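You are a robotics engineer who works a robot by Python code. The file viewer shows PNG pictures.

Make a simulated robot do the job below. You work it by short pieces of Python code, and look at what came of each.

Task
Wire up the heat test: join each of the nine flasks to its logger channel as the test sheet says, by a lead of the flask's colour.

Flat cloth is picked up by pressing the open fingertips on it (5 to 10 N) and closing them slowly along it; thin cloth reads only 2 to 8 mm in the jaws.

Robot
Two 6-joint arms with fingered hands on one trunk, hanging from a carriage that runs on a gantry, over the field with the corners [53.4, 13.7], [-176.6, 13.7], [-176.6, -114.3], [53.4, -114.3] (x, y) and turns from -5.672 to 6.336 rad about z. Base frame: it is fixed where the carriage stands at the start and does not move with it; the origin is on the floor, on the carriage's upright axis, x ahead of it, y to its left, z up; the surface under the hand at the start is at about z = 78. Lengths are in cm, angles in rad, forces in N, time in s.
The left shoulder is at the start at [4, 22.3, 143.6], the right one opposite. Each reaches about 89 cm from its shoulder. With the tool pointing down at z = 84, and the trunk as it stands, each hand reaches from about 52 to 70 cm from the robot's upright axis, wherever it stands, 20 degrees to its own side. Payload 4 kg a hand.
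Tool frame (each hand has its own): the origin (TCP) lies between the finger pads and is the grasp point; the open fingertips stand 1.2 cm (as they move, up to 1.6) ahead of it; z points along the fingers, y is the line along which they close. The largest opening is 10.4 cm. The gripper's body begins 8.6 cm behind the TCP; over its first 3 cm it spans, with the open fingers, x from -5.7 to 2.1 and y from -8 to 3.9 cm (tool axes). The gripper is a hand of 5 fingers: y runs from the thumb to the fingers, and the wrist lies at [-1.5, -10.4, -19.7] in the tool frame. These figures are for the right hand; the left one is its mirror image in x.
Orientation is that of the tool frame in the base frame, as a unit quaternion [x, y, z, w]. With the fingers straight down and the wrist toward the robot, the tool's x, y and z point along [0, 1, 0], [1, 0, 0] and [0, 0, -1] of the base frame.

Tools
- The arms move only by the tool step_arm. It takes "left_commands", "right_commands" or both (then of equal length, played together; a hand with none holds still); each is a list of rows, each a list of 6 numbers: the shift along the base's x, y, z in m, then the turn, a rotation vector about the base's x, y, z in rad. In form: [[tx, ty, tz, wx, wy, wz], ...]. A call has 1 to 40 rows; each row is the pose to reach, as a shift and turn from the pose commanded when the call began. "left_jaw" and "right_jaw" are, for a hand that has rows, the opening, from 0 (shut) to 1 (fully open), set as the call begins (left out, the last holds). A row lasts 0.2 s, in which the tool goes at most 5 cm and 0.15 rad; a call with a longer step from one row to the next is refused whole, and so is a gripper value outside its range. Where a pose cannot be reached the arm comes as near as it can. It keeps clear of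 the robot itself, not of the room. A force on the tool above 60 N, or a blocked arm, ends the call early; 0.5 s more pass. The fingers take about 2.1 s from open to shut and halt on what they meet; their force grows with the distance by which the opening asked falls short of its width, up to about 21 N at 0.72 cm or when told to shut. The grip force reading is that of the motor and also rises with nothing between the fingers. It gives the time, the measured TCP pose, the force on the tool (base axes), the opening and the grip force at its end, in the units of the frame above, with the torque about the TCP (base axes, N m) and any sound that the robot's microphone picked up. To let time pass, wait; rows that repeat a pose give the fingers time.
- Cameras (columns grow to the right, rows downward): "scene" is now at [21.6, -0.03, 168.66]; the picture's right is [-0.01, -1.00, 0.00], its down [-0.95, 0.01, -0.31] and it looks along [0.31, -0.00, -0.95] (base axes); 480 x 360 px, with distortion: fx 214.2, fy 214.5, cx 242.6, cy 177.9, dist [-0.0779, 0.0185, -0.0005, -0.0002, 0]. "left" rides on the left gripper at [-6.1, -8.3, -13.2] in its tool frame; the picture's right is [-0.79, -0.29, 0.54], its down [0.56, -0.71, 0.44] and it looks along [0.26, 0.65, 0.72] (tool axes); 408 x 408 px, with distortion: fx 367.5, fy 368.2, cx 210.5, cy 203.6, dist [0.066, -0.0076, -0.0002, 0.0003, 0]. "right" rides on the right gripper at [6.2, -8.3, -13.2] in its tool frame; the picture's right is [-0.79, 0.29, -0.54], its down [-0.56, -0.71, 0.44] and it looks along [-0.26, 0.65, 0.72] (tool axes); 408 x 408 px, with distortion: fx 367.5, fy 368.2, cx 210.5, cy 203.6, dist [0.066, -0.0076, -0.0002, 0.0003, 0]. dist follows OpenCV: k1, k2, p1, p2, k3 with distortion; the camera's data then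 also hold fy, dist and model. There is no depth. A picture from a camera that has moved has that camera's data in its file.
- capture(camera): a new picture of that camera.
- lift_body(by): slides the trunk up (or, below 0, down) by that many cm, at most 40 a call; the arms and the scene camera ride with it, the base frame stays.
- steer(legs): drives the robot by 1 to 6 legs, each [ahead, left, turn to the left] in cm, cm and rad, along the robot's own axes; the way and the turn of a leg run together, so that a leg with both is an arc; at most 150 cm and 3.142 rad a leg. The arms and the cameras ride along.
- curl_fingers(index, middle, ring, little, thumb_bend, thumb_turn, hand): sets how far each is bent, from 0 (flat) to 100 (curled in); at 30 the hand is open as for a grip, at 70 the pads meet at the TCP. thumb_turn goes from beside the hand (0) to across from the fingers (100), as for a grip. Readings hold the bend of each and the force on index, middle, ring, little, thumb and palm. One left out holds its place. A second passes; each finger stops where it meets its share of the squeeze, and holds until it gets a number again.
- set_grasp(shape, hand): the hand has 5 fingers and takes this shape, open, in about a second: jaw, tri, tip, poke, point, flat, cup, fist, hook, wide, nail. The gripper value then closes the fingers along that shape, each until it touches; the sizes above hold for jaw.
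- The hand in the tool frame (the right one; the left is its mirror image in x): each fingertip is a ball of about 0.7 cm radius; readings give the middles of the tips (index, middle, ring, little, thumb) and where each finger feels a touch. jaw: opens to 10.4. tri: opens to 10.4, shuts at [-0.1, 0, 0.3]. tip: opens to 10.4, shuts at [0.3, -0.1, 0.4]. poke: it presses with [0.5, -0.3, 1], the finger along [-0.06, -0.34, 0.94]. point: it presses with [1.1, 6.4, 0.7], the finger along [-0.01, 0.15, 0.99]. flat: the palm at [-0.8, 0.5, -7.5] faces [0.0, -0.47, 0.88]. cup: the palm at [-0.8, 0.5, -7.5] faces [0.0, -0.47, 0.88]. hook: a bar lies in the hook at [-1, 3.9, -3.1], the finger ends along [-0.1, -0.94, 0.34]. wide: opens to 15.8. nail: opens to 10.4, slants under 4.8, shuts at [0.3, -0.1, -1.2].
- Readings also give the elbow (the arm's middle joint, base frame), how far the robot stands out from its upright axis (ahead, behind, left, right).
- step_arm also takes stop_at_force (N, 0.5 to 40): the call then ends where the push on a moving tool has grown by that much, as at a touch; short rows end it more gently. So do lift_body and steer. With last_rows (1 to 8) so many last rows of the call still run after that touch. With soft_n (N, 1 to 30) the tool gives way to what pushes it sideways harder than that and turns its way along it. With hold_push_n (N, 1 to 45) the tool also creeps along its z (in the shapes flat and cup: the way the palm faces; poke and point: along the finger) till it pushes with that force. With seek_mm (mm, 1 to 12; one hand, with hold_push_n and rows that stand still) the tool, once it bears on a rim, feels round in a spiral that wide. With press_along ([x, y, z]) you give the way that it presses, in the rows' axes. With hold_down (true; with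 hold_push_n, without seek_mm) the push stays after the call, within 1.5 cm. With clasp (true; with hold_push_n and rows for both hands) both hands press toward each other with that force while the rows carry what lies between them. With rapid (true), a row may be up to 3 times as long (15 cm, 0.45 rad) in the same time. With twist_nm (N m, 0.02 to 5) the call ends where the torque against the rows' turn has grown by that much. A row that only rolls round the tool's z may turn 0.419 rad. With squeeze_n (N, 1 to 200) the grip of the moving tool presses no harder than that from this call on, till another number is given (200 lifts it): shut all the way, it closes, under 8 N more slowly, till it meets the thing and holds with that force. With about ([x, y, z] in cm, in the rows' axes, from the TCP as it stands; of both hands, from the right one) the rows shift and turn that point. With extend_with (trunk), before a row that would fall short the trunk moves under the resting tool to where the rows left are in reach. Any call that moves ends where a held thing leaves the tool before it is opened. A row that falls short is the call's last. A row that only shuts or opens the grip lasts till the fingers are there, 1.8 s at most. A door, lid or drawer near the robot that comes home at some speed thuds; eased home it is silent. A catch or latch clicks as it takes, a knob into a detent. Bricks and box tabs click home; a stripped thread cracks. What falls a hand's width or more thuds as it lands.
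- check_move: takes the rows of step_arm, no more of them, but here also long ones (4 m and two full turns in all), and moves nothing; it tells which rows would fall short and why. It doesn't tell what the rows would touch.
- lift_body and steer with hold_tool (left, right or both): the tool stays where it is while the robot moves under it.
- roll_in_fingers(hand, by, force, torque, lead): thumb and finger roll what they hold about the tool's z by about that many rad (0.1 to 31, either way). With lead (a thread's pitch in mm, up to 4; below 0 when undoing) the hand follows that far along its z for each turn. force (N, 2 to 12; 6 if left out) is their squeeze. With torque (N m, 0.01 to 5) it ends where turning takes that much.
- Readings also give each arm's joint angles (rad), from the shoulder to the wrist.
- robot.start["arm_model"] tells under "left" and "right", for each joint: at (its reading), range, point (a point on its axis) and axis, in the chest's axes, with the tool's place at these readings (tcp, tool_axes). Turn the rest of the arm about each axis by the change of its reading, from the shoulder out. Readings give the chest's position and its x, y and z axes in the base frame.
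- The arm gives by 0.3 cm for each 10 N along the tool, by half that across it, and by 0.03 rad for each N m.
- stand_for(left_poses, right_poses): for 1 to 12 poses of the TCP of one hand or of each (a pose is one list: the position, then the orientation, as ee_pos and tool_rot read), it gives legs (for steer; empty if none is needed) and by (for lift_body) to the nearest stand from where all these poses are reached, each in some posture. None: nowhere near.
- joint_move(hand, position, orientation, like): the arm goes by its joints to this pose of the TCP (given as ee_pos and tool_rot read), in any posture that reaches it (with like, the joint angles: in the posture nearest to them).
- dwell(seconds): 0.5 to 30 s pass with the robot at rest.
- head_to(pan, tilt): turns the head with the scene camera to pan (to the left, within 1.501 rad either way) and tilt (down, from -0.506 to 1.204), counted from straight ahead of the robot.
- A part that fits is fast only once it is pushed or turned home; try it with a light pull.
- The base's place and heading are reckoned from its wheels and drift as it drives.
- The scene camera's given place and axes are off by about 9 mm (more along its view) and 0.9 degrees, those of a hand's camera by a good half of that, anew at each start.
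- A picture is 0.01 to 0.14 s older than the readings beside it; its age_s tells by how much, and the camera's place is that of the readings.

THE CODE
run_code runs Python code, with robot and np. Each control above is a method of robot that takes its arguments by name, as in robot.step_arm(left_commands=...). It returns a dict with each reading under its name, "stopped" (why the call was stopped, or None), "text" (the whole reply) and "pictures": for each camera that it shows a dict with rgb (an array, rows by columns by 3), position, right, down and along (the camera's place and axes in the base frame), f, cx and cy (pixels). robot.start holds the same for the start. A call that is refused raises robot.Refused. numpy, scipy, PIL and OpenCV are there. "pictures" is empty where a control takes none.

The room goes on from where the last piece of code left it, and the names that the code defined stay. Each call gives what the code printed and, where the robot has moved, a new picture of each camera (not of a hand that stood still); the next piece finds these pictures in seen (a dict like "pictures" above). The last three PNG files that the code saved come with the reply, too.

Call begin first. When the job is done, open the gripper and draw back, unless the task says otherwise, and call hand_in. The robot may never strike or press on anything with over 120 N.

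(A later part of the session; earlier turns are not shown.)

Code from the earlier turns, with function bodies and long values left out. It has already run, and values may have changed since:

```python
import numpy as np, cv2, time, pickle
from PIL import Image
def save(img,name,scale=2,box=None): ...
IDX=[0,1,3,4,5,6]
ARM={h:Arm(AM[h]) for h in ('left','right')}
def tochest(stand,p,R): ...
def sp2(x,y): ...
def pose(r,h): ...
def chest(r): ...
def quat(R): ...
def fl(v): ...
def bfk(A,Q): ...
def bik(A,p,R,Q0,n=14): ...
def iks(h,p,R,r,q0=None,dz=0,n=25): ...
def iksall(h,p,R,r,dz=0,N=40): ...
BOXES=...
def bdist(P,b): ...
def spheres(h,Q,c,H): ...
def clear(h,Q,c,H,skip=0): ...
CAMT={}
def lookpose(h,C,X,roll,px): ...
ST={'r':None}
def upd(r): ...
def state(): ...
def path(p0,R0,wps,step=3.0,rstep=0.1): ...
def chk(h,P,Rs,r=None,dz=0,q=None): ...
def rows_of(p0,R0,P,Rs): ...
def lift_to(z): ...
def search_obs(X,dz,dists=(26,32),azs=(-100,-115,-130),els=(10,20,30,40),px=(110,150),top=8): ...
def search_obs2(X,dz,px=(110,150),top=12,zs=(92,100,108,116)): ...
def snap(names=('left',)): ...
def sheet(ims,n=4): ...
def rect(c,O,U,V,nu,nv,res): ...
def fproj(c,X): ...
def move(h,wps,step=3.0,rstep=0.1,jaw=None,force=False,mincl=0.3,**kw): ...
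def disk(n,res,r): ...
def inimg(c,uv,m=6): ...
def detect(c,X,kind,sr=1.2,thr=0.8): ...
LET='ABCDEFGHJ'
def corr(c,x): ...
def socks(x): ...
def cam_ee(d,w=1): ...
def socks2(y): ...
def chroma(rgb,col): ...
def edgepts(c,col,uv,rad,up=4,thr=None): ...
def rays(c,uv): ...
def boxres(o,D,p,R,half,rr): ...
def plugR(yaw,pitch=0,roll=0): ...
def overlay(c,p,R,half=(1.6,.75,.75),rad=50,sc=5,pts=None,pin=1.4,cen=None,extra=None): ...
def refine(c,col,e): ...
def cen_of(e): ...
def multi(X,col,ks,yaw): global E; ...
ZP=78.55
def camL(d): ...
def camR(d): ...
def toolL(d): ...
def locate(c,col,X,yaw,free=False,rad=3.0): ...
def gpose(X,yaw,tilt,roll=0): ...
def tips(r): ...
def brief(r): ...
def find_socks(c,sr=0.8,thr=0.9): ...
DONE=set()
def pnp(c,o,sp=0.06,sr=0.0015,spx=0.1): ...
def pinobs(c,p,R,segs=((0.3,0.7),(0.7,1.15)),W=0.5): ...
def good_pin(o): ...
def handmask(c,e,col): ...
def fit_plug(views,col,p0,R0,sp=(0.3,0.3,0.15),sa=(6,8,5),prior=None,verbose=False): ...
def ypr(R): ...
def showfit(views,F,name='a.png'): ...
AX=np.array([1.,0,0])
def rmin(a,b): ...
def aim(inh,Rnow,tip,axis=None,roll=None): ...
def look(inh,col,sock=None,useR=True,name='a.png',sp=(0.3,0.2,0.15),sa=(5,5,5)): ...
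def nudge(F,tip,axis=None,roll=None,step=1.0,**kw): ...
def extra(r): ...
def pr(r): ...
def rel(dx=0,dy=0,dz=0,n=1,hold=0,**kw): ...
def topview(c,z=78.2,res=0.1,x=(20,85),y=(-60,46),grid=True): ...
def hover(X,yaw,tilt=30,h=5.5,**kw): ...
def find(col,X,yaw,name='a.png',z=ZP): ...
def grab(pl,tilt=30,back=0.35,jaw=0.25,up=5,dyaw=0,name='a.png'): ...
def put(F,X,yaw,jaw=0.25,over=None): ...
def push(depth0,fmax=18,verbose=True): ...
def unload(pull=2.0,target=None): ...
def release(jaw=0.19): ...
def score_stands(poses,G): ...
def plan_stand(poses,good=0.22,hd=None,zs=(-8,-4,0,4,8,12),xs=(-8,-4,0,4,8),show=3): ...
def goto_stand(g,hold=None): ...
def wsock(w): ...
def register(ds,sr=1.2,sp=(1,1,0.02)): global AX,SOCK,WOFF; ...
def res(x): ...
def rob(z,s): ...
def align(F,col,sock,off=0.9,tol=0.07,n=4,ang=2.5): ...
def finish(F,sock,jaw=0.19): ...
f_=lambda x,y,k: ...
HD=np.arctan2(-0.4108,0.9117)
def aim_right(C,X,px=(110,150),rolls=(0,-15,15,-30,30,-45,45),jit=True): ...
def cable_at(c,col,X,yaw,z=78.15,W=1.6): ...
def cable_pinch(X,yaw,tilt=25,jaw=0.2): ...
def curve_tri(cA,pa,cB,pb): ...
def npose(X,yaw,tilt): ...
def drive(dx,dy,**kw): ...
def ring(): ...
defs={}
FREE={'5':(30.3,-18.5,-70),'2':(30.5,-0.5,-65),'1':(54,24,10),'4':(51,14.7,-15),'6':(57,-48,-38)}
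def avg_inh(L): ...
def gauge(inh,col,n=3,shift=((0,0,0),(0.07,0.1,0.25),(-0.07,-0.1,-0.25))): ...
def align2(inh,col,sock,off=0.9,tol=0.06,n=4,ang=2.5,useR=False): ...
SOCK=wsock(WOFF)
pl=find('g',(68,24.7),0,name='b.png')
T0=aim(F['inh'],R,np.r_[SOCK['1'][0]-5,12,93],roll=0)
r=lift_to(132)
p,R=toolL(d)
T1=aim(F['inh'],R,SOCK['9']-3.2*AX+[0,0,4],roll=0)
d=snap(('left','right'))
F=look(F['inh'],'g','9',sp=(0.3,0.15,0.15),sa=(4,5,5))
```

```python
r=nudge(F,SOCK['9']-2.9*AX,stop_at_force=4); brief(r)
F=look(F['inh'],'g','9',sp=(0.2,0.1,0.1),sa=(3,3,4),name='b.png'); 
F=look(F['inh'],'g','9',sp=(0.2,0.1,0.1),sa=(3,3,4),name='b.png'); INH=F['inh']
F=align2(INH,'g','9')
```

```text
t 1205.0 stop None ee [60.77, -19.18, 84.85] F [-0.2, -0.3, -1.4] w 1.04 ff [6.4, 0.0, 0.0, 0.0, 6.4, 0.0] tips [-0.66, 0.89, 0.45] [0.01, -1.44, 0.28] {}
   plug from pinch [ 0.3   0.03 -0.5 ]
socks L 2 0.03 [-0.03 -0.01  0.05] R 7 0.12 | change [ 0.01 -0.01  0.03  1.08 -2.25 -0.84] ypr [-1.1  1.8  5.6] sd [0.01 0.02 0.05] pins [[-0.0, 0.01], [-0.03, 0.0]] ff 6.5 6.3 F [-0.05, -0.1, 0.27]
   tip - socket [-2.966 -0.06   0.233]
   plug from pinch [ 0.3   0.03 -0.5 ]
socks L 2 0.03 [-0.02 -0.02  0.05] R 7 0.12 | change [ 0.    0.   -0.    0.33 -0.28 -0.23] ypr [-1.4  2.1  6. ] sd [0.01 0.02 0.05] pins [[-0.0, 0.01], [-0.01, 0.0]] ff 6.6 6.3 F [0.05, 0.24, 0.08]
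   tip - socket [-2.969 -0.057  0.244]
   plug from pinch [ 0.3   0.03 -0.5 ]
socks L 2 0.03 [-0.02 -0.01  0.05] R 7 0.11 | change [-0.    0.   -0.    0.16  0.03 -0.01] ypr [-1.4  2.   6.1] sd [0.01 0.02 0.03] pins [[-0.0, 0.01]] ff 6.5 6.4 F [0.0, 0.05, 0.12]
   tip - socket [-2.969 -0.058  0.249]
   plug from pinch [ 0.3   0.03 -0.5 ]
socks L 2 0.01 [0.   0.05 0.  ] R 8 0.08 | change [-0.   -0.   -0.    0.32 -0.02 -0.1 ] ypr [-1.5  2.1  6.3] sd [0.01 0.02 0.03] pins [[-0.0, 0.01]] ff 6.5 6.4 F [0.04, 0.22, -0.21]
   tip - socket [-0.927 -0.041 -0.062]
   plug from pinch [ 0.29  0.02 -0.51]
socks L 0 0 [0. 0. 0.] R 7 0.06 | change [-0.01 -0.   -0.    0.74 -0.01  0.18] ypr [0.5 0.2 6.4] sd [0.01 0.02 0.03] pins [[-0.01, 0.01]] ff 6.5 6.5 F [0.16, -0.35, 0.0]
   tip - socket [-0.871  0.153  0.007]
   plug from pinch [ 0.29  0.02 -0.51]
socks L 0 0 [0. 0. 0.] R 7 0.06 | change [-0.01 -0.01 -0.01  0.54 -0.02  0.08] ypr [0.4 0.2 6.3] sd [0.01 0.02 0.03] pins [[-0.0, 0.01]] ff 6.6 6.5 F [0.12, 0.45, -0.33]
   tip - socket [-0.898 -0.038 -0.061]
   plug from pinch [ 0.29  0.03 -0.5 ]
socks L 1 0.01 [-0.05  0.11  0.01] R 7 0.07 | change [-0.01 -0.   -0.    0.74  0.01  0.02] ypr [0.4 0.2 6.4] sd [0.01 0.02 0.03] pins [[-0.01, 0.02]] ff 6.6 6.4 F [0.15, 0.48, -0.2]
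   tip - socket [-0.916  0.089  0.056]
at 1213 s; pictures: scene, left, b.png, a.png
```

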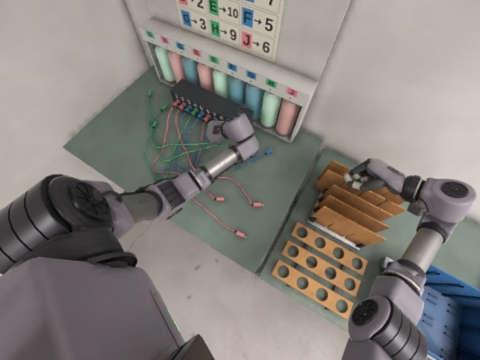

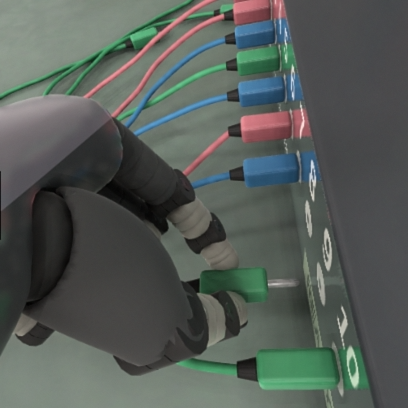

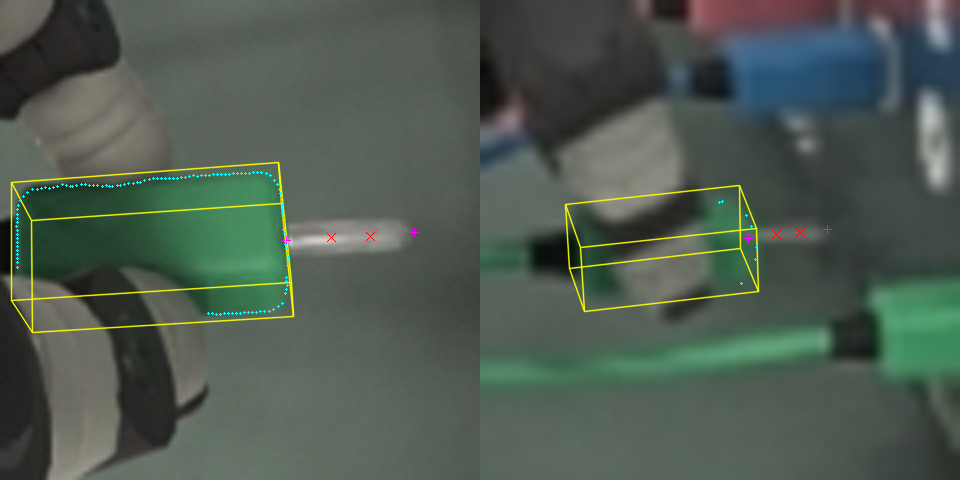

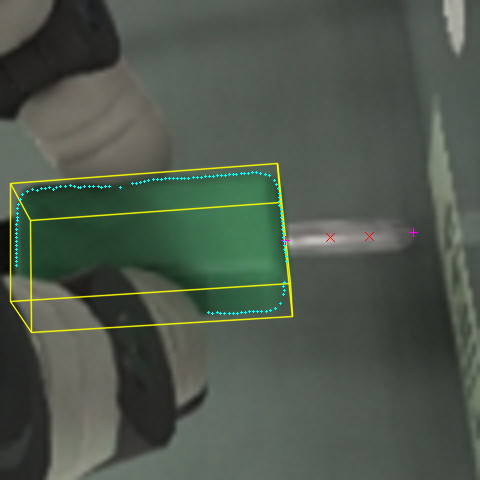

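```python
rel(0,-0.08,-0.01,hold=1)
print(finish(F,'9'),DONE)
```

```text
0.02:-0.0,0.1,0.3 | 0.15:-0.1,0.3,-0.3 | 0.43:-2.3,0.4,0.1 | 0.66:-4.4,0.4,0.5 | 0.90:-4.8,0.7,0.6 | 1.14:-8.4,0.1,0.1 | 1.21:-11.1,-0.4,0.8 | 1.52:-11.5,-0.4,0.0 snap | 1.47:-13.5,-0.7,1.3
65.20:-7.6,0.3,-1.5 | 65.15:-3.8,-0.6,0.4 | 65.06:0.6,-0.7,-0.4 | 65.01:3.7,0.3,-0.9
True {'6', '3', '7', '4', '9', '1', '2', '5', '10'}
at 1234 s; pictures: scene, left
```

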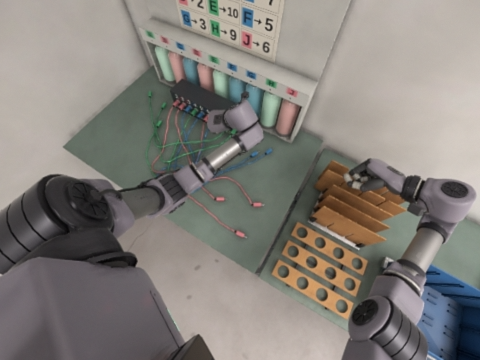

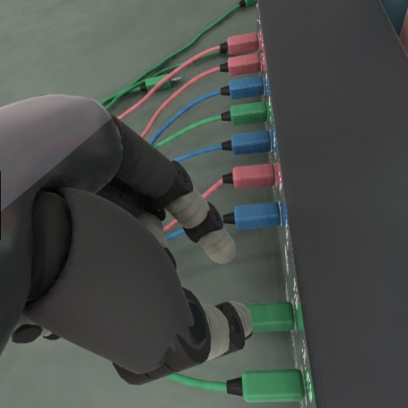

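```python
move('left',gpose((56,-18,92),0,30))
d=snap(('left','right','scene'))
Image.fromarray(topview(camL(d),res=0.06,x=(30,74),y=(-20,40))).save('a.png')
r=goto_stand(np.r_[-12,-24,134,HD])
d=snap(('left','right','scene'))
Image.fromarray(topview(camL(d),res=0.05,x=(30,74),y=(-5,40))).save('b.png')
Image.fromarray(topview(camR(d),res=0.08,x=(22,74),y=(-40,40))).save('c.png')
```

```text
stand [-12.56, -24.12, 134.0] -0.418 hand [42.75, 7.88, 93.95]
at 1240 s; pictures: scene, right, left, a.png, b.png, c.png
```

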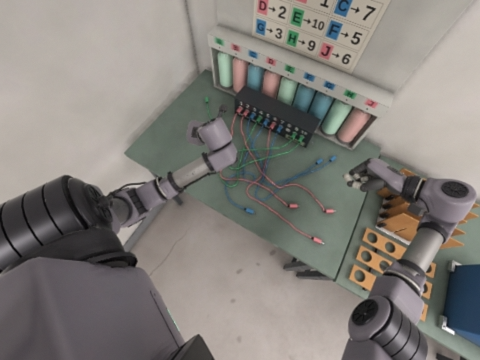

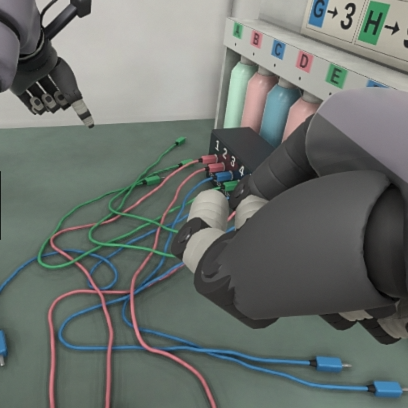

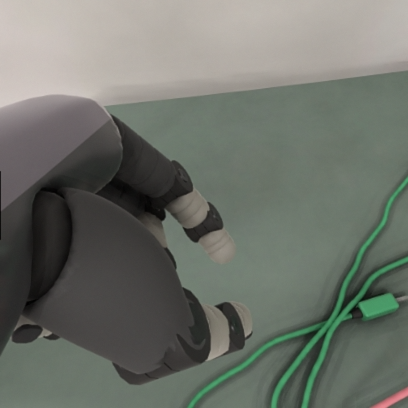

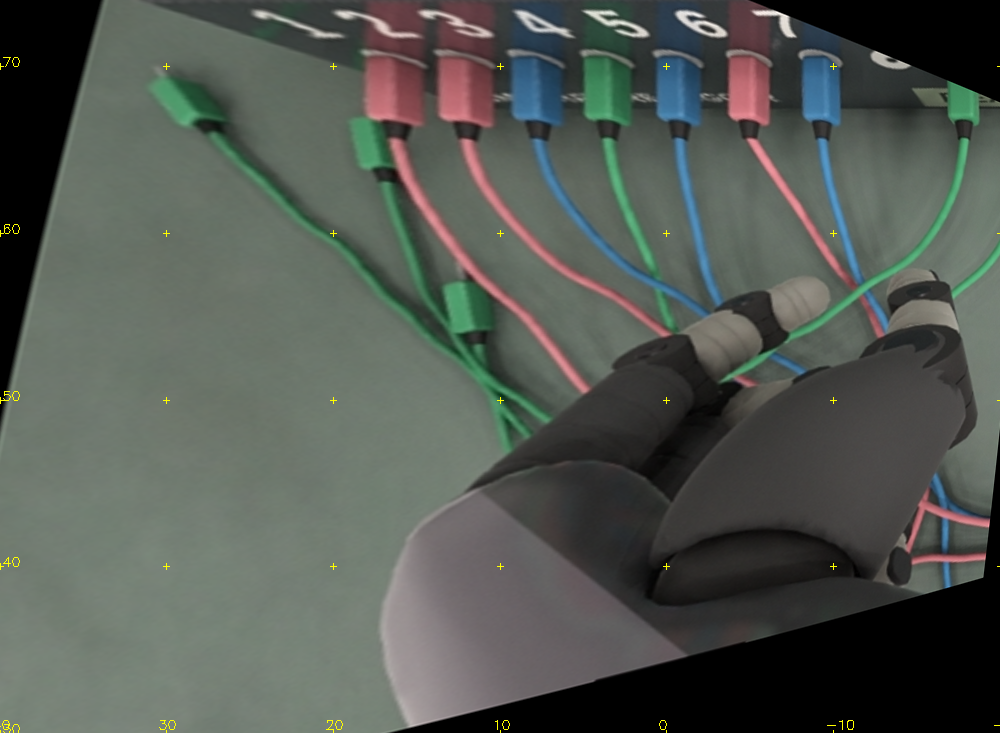

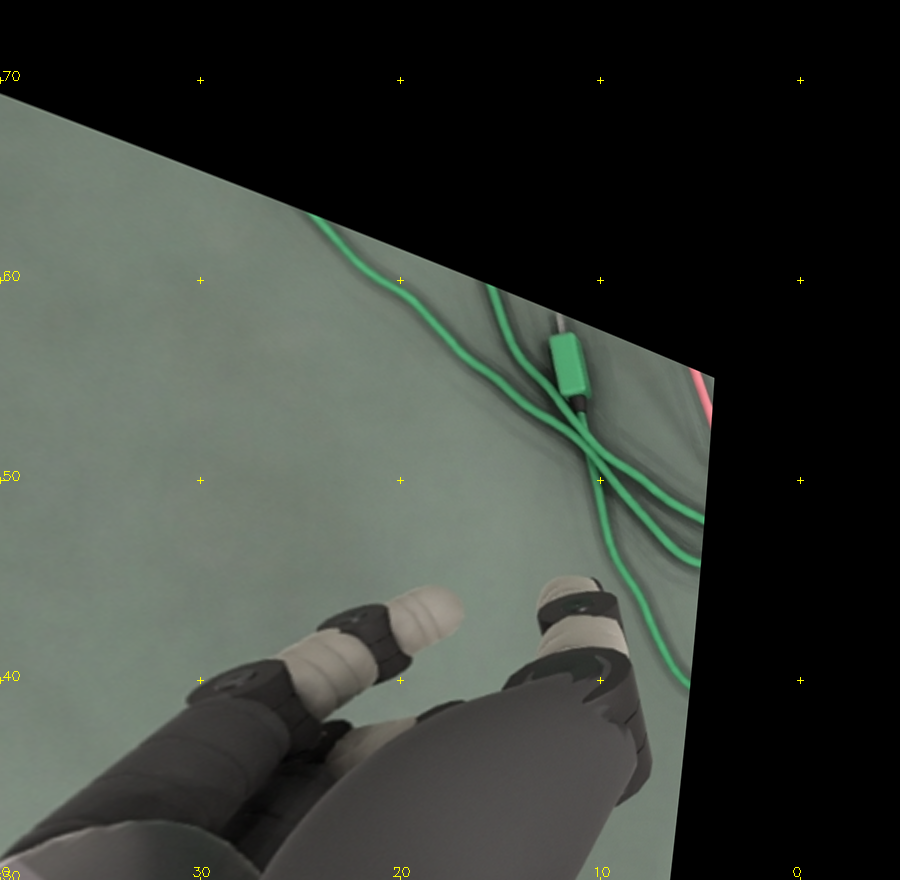

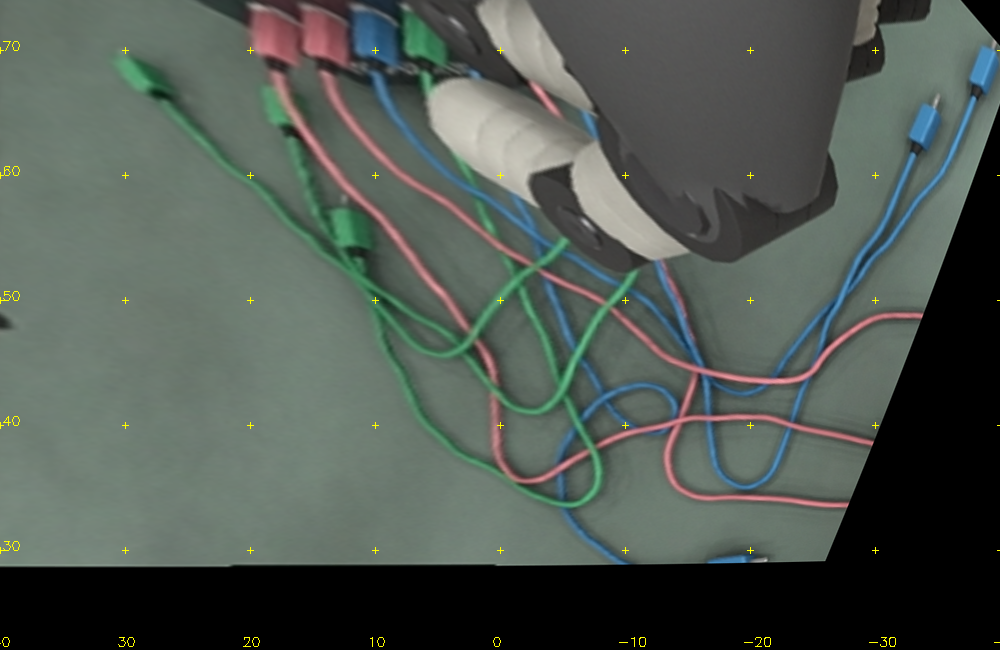

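```python
FREE['9']=(68,28.3,42); FREE['10']=(65.3,17,10); FREE['4']=(55.6,11.5,12)
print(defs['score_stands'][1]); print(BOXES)
g=plan_stand([gpose((68,28.3,ZP),38,30),gpose((66,25,ZP+7),35,30),gpose((60,20,90),20,30)],xs=(-8,-4,0,4,8,12),zs=(-8,-4,0),hd=(HD,-0.2,0,0.2),show=8)
for s in 'HE':
    X=SOCK[s]
    g=plan_stand([gpose(X+[-2,0,0.5],0,30),gpose(X+[-9,0,0.5],0,30),gpose(X+[-4,0,6],0,30)],xs=(-4,0,4,8,12,16),zs=(4,8,12,16,20,24),hd=(HD,),show=5)
```

```text
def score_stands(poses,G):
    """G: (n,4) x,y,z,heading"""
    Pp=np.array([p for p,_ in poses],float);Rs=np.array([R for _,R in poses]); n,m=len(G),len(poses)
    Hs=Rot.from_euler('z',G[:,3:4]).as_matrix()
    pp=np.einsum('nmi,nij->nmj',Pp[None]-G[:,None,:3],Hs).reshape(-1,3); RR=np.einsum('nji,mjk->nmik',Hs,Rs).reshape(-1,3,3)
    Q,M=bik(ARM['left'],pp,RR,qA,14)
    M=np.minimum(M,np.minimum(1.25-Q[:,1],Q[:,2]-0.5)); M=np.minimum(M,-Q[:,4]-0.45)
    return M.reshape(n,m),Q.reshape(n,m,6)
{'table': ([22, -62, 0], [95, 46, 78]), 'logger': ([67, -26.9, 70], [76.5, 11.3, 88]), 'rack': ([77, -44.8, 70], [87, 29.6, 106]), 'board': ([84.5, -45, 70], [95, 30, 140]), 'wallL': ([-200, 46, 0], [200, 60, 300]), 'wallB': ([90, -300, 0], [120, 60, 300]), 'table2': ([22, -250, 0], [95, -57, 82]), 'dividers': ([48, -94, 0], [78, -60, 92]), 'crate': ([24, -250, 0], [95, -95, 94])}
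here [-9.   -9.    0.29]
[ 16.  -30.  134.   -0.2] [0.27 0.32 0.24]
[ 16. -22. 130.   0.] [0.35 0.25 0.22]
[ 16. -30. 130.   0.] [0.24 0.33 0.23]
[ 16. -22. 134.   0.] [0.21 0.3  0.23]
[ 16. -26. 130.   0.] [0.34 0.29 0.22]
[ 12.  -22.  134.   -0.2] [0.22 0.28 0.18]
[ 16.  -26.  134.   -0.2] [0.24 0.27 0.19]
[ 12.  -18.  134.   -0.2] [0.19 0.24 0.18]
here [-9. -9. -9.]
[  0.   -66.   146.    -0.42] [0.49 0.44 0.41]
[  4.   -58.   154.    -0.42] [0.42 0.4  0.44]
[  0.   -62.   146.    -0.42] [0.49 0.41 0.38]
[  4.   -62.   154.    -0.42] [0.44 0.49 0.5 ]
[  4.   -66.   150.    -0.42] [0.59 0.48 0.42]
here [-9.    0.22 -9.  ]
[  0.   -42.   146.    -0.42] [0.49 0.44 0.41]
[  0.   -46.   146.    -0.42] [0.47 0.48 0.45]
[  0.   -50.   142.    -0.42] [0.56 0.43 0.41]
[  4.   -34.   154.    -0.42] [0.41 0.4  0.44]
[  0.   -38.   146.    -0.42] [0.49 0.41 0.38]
at 1240 s; pictures: none, as the robot has not moved
```

```python
for hd,xs in ((HD,(0,4,8)),(-0.25,(0,4,8))):
  for yaw in (20,28,36):
    for tilt in (30,40):
        print(hd,yaw,tilt,end=' ')
        P=[gpose((68,28.3,ZP),yaw,tilt),gpose((66,25,ZP+6),yaw,tilt)]
        G=np.array([(4+x,y,134+z,hd) for x in xs for y in np.arange(-42,-3,3) for z in (-8,-4,0)],float)
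        M,Q=score_stands(P,G); i=M.min(1).argmax(); print(G[i],np.round(M[i],2),np.round(Q[i,0],2))
print(ST['r']['stands out'],ST['r']['right_ee_pos'],ST['r']['chest position'])
```

```text
-0.42334181549380584 20 30 [  4.    -24.    130.     -0.423] [0.4  0.35] [ 0.19  0.64  0.96 -0.1  -1.34  2.6 ]
-0.42334181549380584 20 40 [  4.    -15.    126.     -0.423] [0.23 0.25] [ 0.09  0.52  1.3  -0.29 -1.52  2.77]
-0.42334181549380584 28 30 [  4.    -30.    126.     -0.423] [0.36 0.3 ] [ 0.27  0.74  0.86 -0.   -1.39  2.6 ]
-0.42334181549380584 28 40 [  4.    -21.    126.     -0.423] [0.16 0.17] [ 0.14  0.6   1.15 -0.2  -1.51  2.84]
-0.42334181549380584 36 30 [  4.    -21.    130.     -0.423] [0.22 0.2 ] [ 0.4   0.54  0.76 -0.18 -1.49  2.78]
-0.42334181549380584 36 40 [  4.    -24.    126.     -0.423] [0.11 0.1 ] [ 0.24  0.61  0.99 -0.19 -1.51  2.9 ]
-0.25 20 30 [ 12.   -33.   130.    -0.25] [0.5  0.45] [ 0.16  0.64  1.   -0.11 -1.25  2.49]
-0.25 20 40 [  4.   -27.   126.    -0.25] [0.41 0.45] [ 0.34  0.51  0.95 -0.35 -1.23  2.6 ]
-0.25 28 30 [ 12.   -33.   130.    -0.25] [0.4 0.4] [ 0.26  0.6   0.9  -0.15 -1.31  2.57]
-0.25 28 40 [  8.   -36.   126.    -0.25] [0.32 0.33] [ 0.32  0.63  0.82 -0.23 -1.18  2.66]
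-0.25 36 30 [ 12.   -36.   126.    -0.25] [0.36 0.29] [ 0.34  0.66  0.86 -0.1  -1.42  2.59]
-0.25 36 40 [  8.   -33.   126.    -0.25] [0.24 0.27] [ 0.4   0.56  0.8  -0.31 -1.32  2.76]
[68.7, 9.4, 55.5, 28.6] [42.06, -40.58, 106.0] [-12.57, -24.1, 134.01]
at 1240 s; pictures: none, as the robot has not moved
```

```python
r=goto_stand(np.r_[4,-23,131,HD])
hover((68,28.3),28,h=6)
pl=find('g',(68,28.3),42)
```

```text
stand [4.1, -23.11, 130.84] -0.416 hand [59.55, 8.95, 91.22]
plug [67.61 27.92 78.55] 39.2 inliers 0.86
at 1245 s; pictures: scene, right, left, a.png
```

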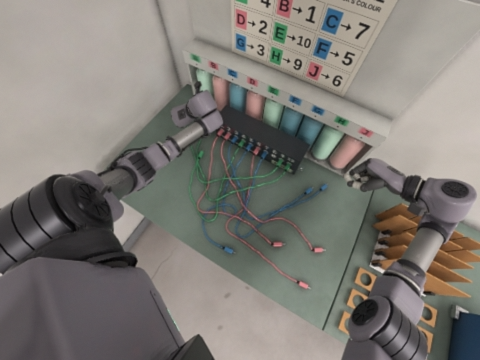

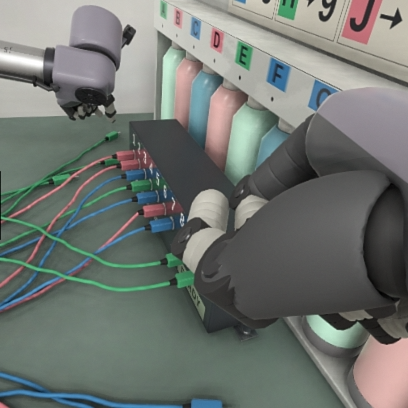

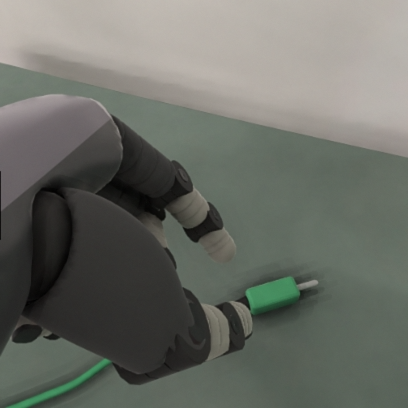

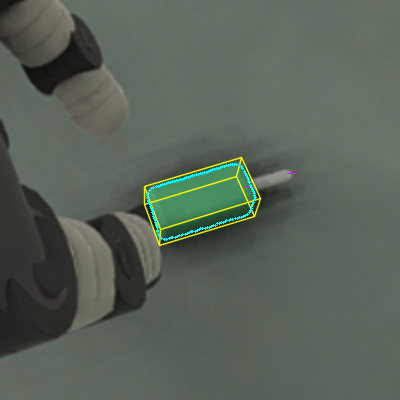

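```python
F=grab(pl,jaw=0.24,up=6,back=0.5,dyaw=0)
p,R=F['tool']
T0=aim(F['inh'],R,np.r_[62,14,91],roll=0)
r=move('left',[T0],step=1.5); brief(r)
r=goto_stand(np.r_[-6,-40,138,HD]); brief(r)
d=snap(('left','right','scene')); save(d['right']['rgb'],'b.png',2)
```

```text
STOPPED stopped in row 13 (left hand): the force on the tool changed by as much as was asked; the commanded pose now lies on the row's line, as far along as the tool got
tips z [78.88 78.96]
t 1253.9 stop None ee [66.97, 27.32, 79.23] F [0.71, -0.38, 3.69] w 0.62 ff [14.6, 0.0, 0.1, 0.0, 18.6, 0.0] tips [-0.56, 0.78, 0.46] [0.1, -1.39, 0.36] {}
on table [67.81 27.76 78.55] [36.2 -0.2  1.5] in hand [-0.433 -0.364  1.09 ] [-0.822 -0.27   0.502]
t 1256.8 stop None ee [66.71, 27.31, 84.99] F [-1.1, -0.6, 0.5] w 0.8 ff [7.2, 0.0, 0.1, 0.0, 7.3, 0.1] tips [-0.59, 0.85, 0.36] [-0.18, -1.41, 0.24] {}
   plug from pinch [ 0.52  0.02 -0.63]
socks L 0 0 [0. 0. 0.] R 4 0.07 | change [ 0.06  0.12  0.03  2.08 -0.94  4.29] ypr [40.5  0.8  3.7] sd [0.01 0.04 0.1 ] pins [[-0.0, 0.01]] ff 7.1 7.3 F [0.07, -0.11, -0.13]
t 1260.2 stop None ee [58.03, 13.98, 91.84] F [0.3, 0.2, 0.9] w 0.65 ff [7.2, 0.1, 0.0, 0.0, 7.1, 0.1] tips [-0.54, 0.81, 0.41] [-0.18, -1.41, 0.24] {}
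stand [-6.23, -40.23, 138.09] -0.415 hand [47.77, -3.14, 98.83]
t 1263.6 stop None ee [47.77, -3.14, 98.83] F [-0.3, 0.1, 0.3] w 0.65 ff [7.2, 0.0, 0.0, 0.1, 7.3, 0.1] tips [-0.54, 0.81, 0.41] [-0.18, -1.41, 0.24] {}
at 1264 s; pictures: scene, right, left, a.png, b.png
```

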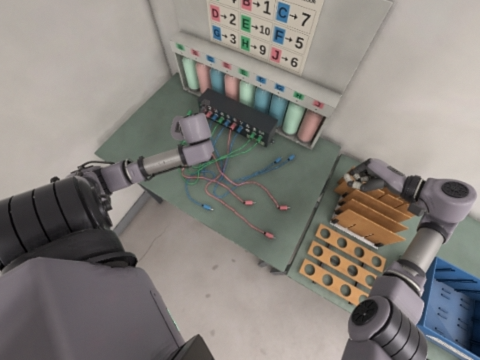

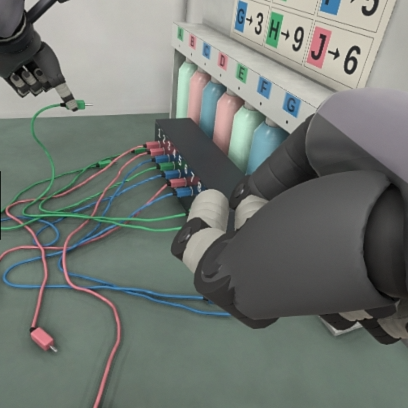

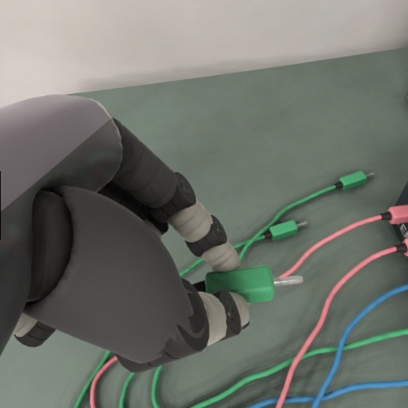

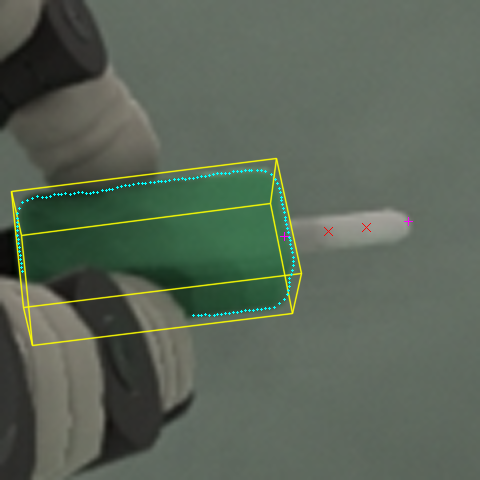

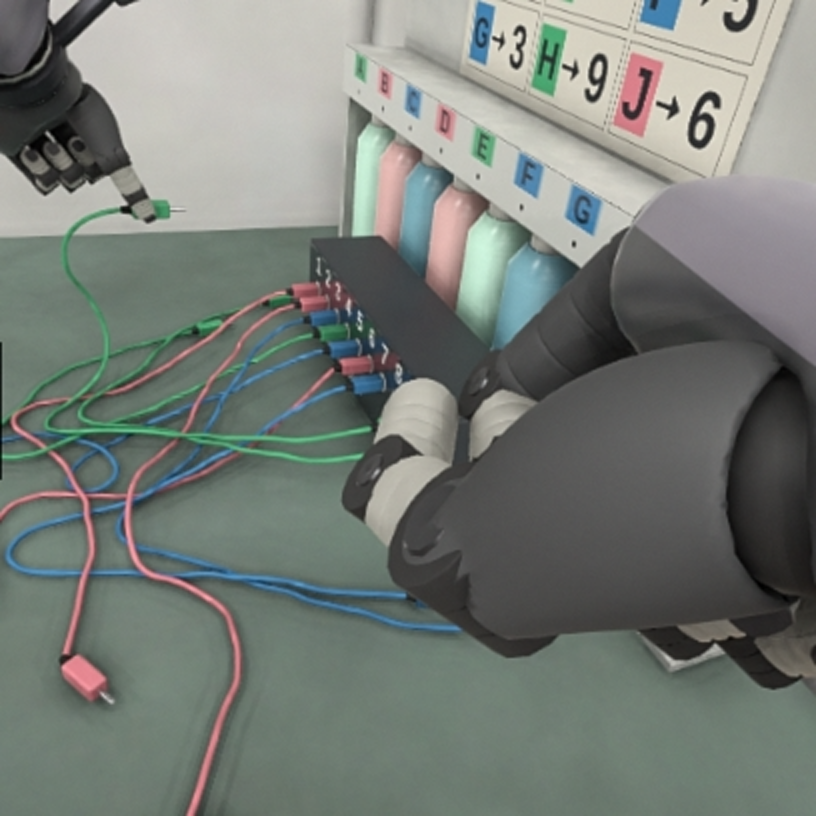

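```python
r=goto_stand(np.r_[2,-64,144,HD]); brief(r)
d=snap(('left','right')); p,R=toolL(d)
T1=aim(F['inh'],R,SOCK['H']-8*AX,roll=0); move('left',T1,step=1.5)
d=snap(('left','right')); register([d])
F=look(F['inh'],'g','H',sp=(0.3,0.15,0.15),sa=(4,5,5)); save(d['right']['rgb'],'b.png',2)
```

```text
stand [1.94, -63.69, 144.02] -0.42 hand [55.86, -26.65, 104.68]
t 1267.6 stop None ee [55.86, -26.65, 104.68] F [-0.8, 0.1, -0.2] w 0.64 ff [7.1, 0.0, 0.0, 0.0, 7.1, 0.0] tips [-0.54, 0.81, 0.41] [-0.07, -1.48, 0.3] {}
registered [ 0.063  0.103 -0.009] sd [0.092 0.097 0.007] n [1, 1] max res 0.4
   plug from pinch [ 0.57  0.01 -0.56]
socks L 1 0.0 [0. 0. 0.] R 1 0.01 | change [ 0.   -0.06 -0.01 -0.06 -1.87 -2.19] ypr [-2.6  1.6  3.7] sd [0.01 0.05 0.13] pins [[-0.0, 0.01], [None, None]] ff 6.9 6.8 F [0.11, -0.02, -0.12]
   tip - socket [-7.843 -0.022  0.112]
at 1272 s; pictures: scene, right, left, a.png, b.png
```

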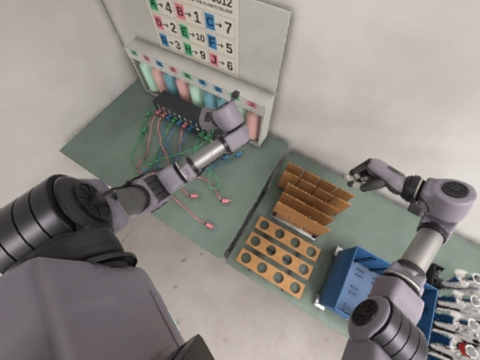

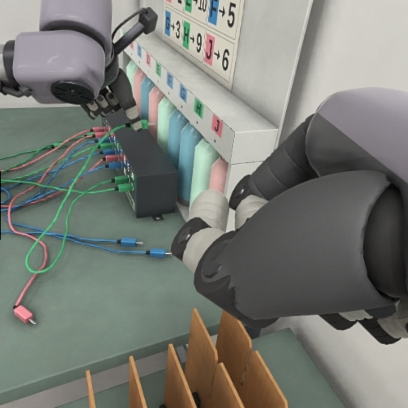

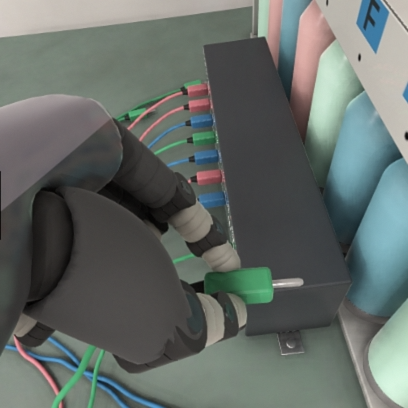

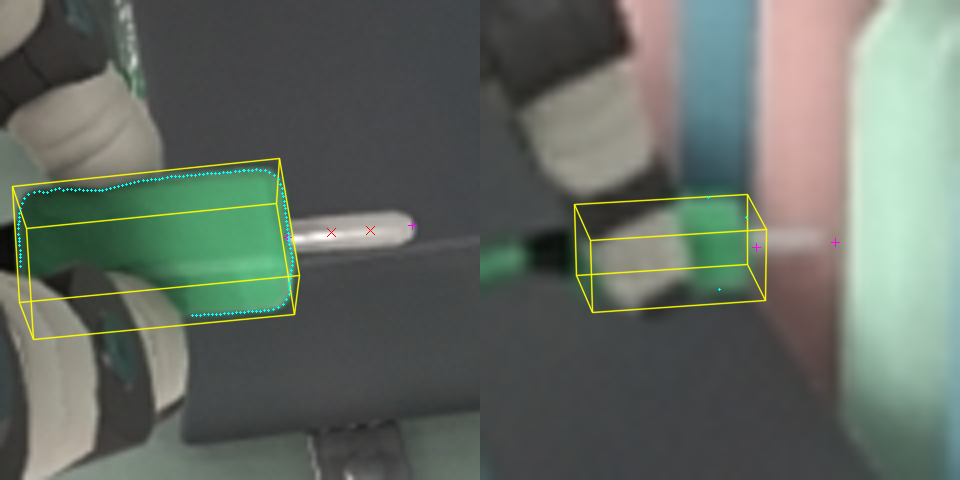

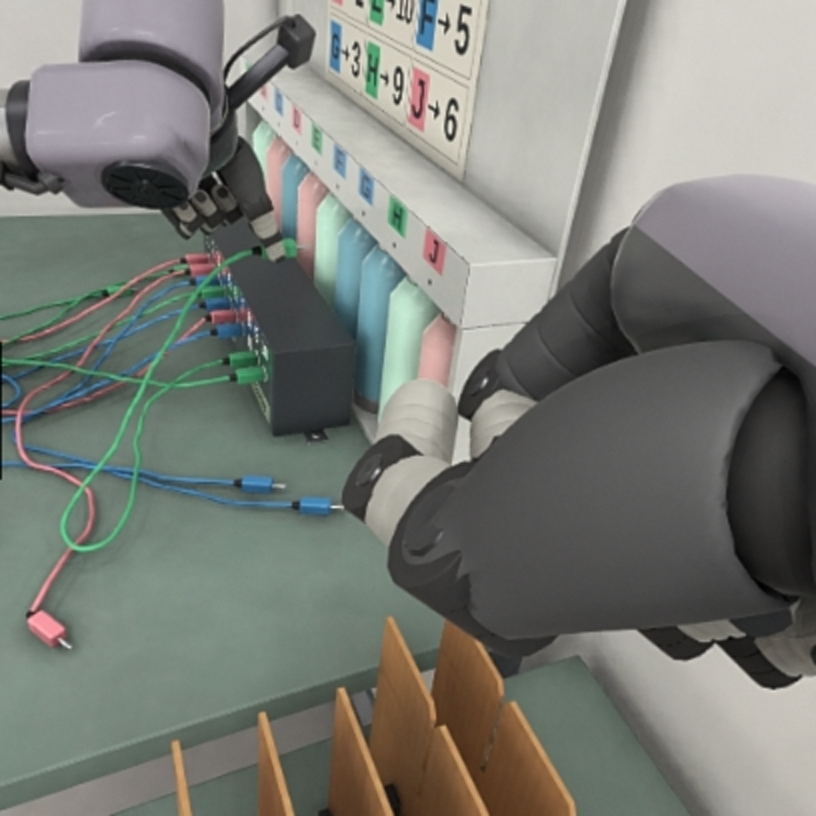

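```python
WOFF=np.array([0.016,-0.013,-0.0005]); SOCK=wsock(WOFF); AX=np.array([1.,0,0])
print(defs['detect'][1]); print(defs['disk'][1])
cr=camR(d); a=cv2.resize(cr['rgb'][40:160,125:245],None,fx=8,fy=8,interpolation=cv2.INTER_CUBIC)
for n in LET:
    u=fproj(cr,SOCK[n])[0]; v=((u-[125,40]+0.5)*8-0.5)
    cv2.circle(a,(int(v[0]),int(v[1])),22,(255,255,0),1)
Image.fromarray(a).save('a.png')
for n in LET: print(n,detect(cr,SOCK[n],'R',0.8,0.3))
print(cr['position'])
```

```text
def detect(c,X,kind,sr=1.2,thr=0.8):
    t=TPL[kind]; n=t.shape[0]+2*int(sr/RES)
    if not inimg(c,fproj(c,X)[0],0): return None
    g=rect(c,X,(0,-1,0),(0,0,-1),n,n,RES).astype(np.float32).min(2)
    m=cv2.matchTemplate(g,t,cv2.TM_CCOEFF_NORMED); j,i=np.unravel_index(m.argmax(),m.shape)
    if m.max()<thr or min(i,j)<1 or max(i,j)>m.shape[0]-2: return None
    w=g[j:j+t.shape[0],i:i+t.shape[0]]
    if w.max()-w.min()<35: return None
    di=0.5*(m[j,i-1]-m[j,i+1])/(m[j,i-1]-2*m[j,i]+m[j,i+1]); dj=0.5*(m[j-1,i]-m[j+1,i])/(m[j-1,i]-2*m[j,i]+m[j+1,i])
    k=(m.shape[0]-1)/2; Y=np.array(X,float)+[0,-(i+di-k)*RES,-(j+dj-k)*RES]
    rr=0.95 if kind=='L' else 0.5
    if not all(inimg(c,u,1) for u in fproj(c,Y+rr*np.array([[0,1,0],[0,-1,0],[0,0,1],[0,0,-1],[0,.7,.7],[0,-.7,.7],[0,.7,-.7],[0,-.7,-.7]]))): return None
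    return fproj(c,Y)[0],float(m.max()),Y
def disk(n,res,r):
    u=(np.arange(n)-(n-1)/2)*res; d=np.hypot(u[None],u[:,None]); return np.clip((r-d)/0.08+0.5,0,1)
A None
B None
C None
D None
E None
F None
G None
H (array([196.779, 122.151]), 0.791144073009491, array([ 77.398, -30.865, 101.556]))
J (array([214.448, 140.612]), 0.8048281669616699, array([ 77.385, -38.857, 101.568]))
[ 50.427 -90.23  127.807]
at 1272 s; pictures: a.png
```

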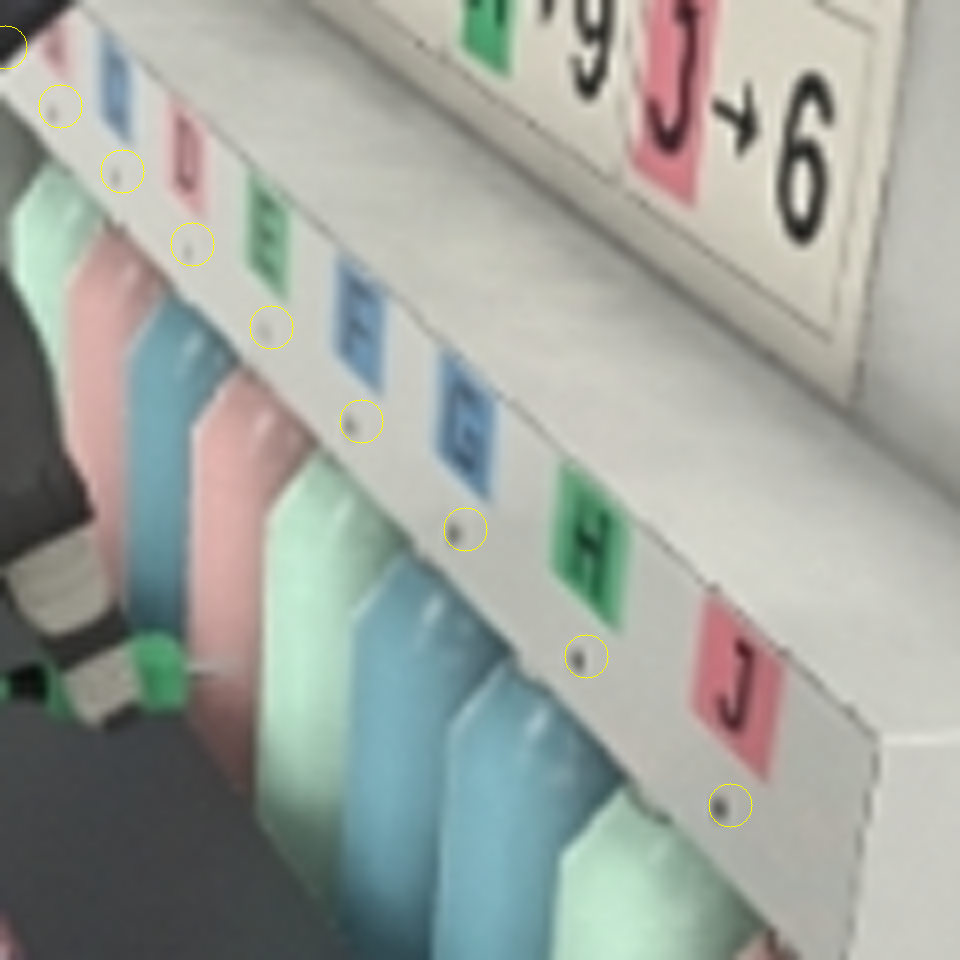

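```python
def bodypose(h):
    r=ST['r'];c,H=chest(r);p,R=pose(r,h); return H.T@(p-c),H.T@R
def right_to(bp,**kw):
    r=ST['r'];c,H=chest(r); return move('right',(c+H@bp[0],H@bp[1]),mincl=3,**kw)
RPARK=bodypose('right')
print(ST['r']['right_joint angles'],ST['r']['right_ee_pos'])
r=ST['r'];c,H=chest(r);q0=np.array(r['right_joint angles'])[IDX]; L=[]
X=SOCK['H']-3*AX
for cx in (46,50,54,58):
  for cy in (-62,-66,-70,-74):
    for cz in (104,108,112,116,120):
      for px in ((110,150),(110,100),(200,80),(300,70)):
        for ro in (-45,-30,-15,0,15,30,45): L.append(((cx,cy,cz),px,ro)+lookpose('right',np.array([cx,cy,cz],float),X,ro,px))
Q,M=iks('right',np.array([l[3] for l in L]),np.array([l[4] for l in L]),r,q0); cl=clear('right',Q,c,H)
ok=np.where((M>0.1)&(cl>5)&(Q[:,2]>0.35)&(np.abs(Q-q0).max(1)<1.5))[0]; print(len(L),len(ok))
ok=sorted(ok,key=lambda i:np.linalg.norm(np.array(L[i][0])-X)+0.3*(L[i][0][2]-104)+3*np.abs(Q[i]-q0).max())
for i in ok[:25]: print(L[i][:3],round(np.linalg.norm(np.array(L[i][0])-X),1),np.round(Q[i],2),round(M[i],2),round(cl[i],1),np.round(L[i][3],0))
```

```text
[0.977, -0.15, 0.0, 0.555, -2.183, 1.651, 2.115] [56.6, -80.37, 116.12]
2240 0
at 1272 s; pictures: none, as the robot has not moved
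```

```python
print((M>0).sum(),(cl>5).sum(),((M>0)&(cl>3)).sum())
ok=np.where((M>0.0)&(cl>3))[0]
ok=sorted(ok,key=lambda i:np.linalg.norm(np.array(L[i][0])-X)+0.3*(L[i][0][2]-104)+3*np.abs(Q[i]-q0).max())
for i in ok[:25]: print(L[i][:3],round(np.linalg.norm(np.array(L[i][0])-X),1),np.round(Q[i],2),round(M[i],2),round(cl[i],1),np.round(L[i][3],0))
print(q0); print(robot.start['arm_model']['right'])
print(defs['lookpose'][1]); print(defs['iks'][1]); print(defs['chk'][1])
```

```text
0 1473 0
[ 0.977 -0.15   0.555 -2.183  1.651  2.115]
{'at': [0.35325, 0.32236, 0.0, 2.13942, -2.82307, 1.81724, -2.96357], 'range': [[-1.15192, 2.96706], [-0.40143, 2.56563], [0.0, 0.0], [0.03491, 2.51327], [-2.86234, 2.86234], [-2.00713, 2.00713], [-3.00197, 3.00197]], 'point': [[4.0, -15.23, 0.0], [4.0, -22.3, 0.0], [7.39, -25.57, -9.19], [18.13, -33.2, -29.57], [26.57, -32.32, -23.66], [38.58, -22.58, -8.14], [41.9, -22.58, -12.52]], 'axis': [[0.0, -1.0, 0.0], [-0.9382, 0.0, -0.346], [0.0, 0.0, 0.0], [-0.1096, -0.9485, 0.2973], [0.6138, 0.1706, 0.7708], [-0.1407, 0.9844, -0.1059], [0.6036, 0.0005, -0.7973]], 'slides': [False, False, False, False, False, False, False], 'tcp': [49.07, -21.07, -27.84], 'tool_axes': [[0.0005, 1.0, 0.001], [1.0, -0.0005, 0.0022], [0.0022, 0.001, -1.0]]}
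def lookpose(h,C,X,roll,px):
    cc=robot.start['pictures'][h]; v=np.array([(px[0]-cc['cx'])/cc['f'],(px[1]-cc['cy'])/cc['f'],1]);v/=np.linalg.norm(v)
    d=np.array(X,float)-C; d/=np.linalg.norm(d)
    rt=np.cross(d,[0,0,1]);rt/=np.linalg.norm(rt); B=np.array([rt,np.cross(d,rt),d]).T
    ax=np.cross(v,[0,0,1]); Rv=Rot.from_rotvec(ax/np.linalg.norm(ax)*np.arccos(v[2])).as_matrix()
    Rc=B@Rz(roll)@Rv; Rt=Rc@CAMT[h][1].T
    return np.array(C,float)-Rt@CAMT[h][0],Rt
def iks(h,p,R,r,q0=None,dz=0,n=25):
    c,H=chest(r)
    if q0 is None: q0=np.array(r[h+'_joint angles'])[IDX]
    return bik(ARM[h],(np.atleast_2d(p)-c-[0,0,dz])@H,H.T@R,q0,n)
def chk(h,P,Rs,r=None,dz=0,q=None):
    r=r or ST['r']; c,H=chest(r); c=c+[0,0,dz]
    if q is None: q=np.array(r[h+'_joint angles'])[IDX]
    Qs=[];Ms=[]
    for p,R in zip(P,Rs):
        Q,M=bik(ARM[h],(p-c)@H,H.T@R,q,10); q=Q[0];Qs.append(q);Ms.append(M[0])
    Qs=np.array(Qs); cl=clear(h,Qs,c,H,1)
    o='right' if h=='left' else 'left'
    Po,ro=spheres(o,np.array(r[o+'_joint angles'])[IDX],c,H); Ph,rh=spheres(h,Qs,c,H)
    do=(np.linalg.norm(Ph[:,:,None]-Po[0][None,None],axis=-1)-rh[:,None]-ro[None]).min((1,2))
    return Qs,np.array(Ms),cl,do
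at 1272 s; pictures: none, as the robot has not moved
```

```python
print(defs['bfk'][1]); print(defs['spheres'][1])
rng=np.random.default_rng(0)
lo=np.array([-1.1,-0.25,0.3,-2.75,-1.9,-2.9]);hi=np.array([2.0,1.2,2.4,2.75,1.9,2.9])
Qs=rng.uniform(lo,hi,(600000,6))
out=bfk(ARM['right'],Qs); print([np.shape(o) for o in out])
```

```text
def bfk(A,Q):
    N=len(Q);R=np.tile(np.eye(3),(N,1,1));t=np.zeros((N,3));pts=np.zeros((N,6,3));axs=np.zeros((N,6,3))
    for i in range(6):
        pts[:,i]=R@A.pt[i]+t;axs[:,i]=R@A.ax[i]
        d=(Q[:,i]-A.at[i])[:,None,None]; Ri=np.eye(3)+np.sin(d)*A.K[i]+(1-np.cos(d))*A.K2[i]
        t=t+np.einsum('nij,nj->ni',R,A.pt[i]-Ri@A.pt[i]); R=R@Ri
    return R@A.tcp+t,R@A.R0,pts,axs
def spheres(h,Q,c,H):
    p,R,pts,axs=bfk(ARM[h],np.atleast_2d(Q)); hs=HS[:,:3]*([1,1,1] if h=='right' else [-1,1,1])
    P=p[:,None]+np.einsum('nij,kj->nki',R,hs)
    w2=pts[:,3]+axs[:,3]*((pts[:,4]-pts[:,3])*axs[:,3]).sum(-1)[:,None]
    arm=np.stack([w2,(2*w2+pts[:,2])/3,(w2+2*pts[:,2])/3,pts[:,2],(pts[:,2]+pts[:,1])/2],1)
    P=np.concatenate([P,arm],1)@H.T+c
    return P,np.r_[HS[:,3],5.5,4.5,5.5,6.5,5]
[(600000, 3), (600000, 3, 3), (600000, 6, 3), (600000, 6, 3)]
at 1272 s; pictures: none, as the robot has not moved
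```

```python
p_,R_,_,_=out
r=ST['r'];c,H=chest(r)
Cc=(p_+R_@CAMT['right'][0])@H.T+c; Rc=H@R_@CAMT['right'][1]
v=np.einsum('nij,ni->nj',Rc,X-Cc); u=v[:,:2]/v[:,2:]*367.5+[210,203]; dist=np.linalg.norm(v,axis=1)
dv=(X-Cc)/dist[:,None]; el=np.degrees(np.arcsin(-dv[:,2])); az=np.degrees(np.arctan2(dv[:,1],dv[:,0]))
vis=(v[:,2]>0)&(u[:,0]>50)&(u[:,1]>45)&(((u[:,0]<130)&(u[:,1]<360))|((u[:,0]<240)&(u[:,1]<130))|((u[:,0]<360)&(u[:,1]<65)))
k=np.where(vis&(dist<55)&(el<32)&(el>-10)&(az>45)&(az<80))[0]; print(len(k))
cl=clear('right',Qs[k],c,H); k=k[cl>4]; print(len(k))
o=k[np.argsort(dist[k]+8*np.abs(Qs[k]-q0).max(1))]
for i in o[:25]: print(np.round(Qs[i],2),'cam',np.round(Cc[i]),'d',round(dist[i]),'el',round(el[i]),'az',round(az[i]),'u',np.round(u[i]))
```

```text
0
0
at 1272 s; pictures: none, as the robot has not moved
```

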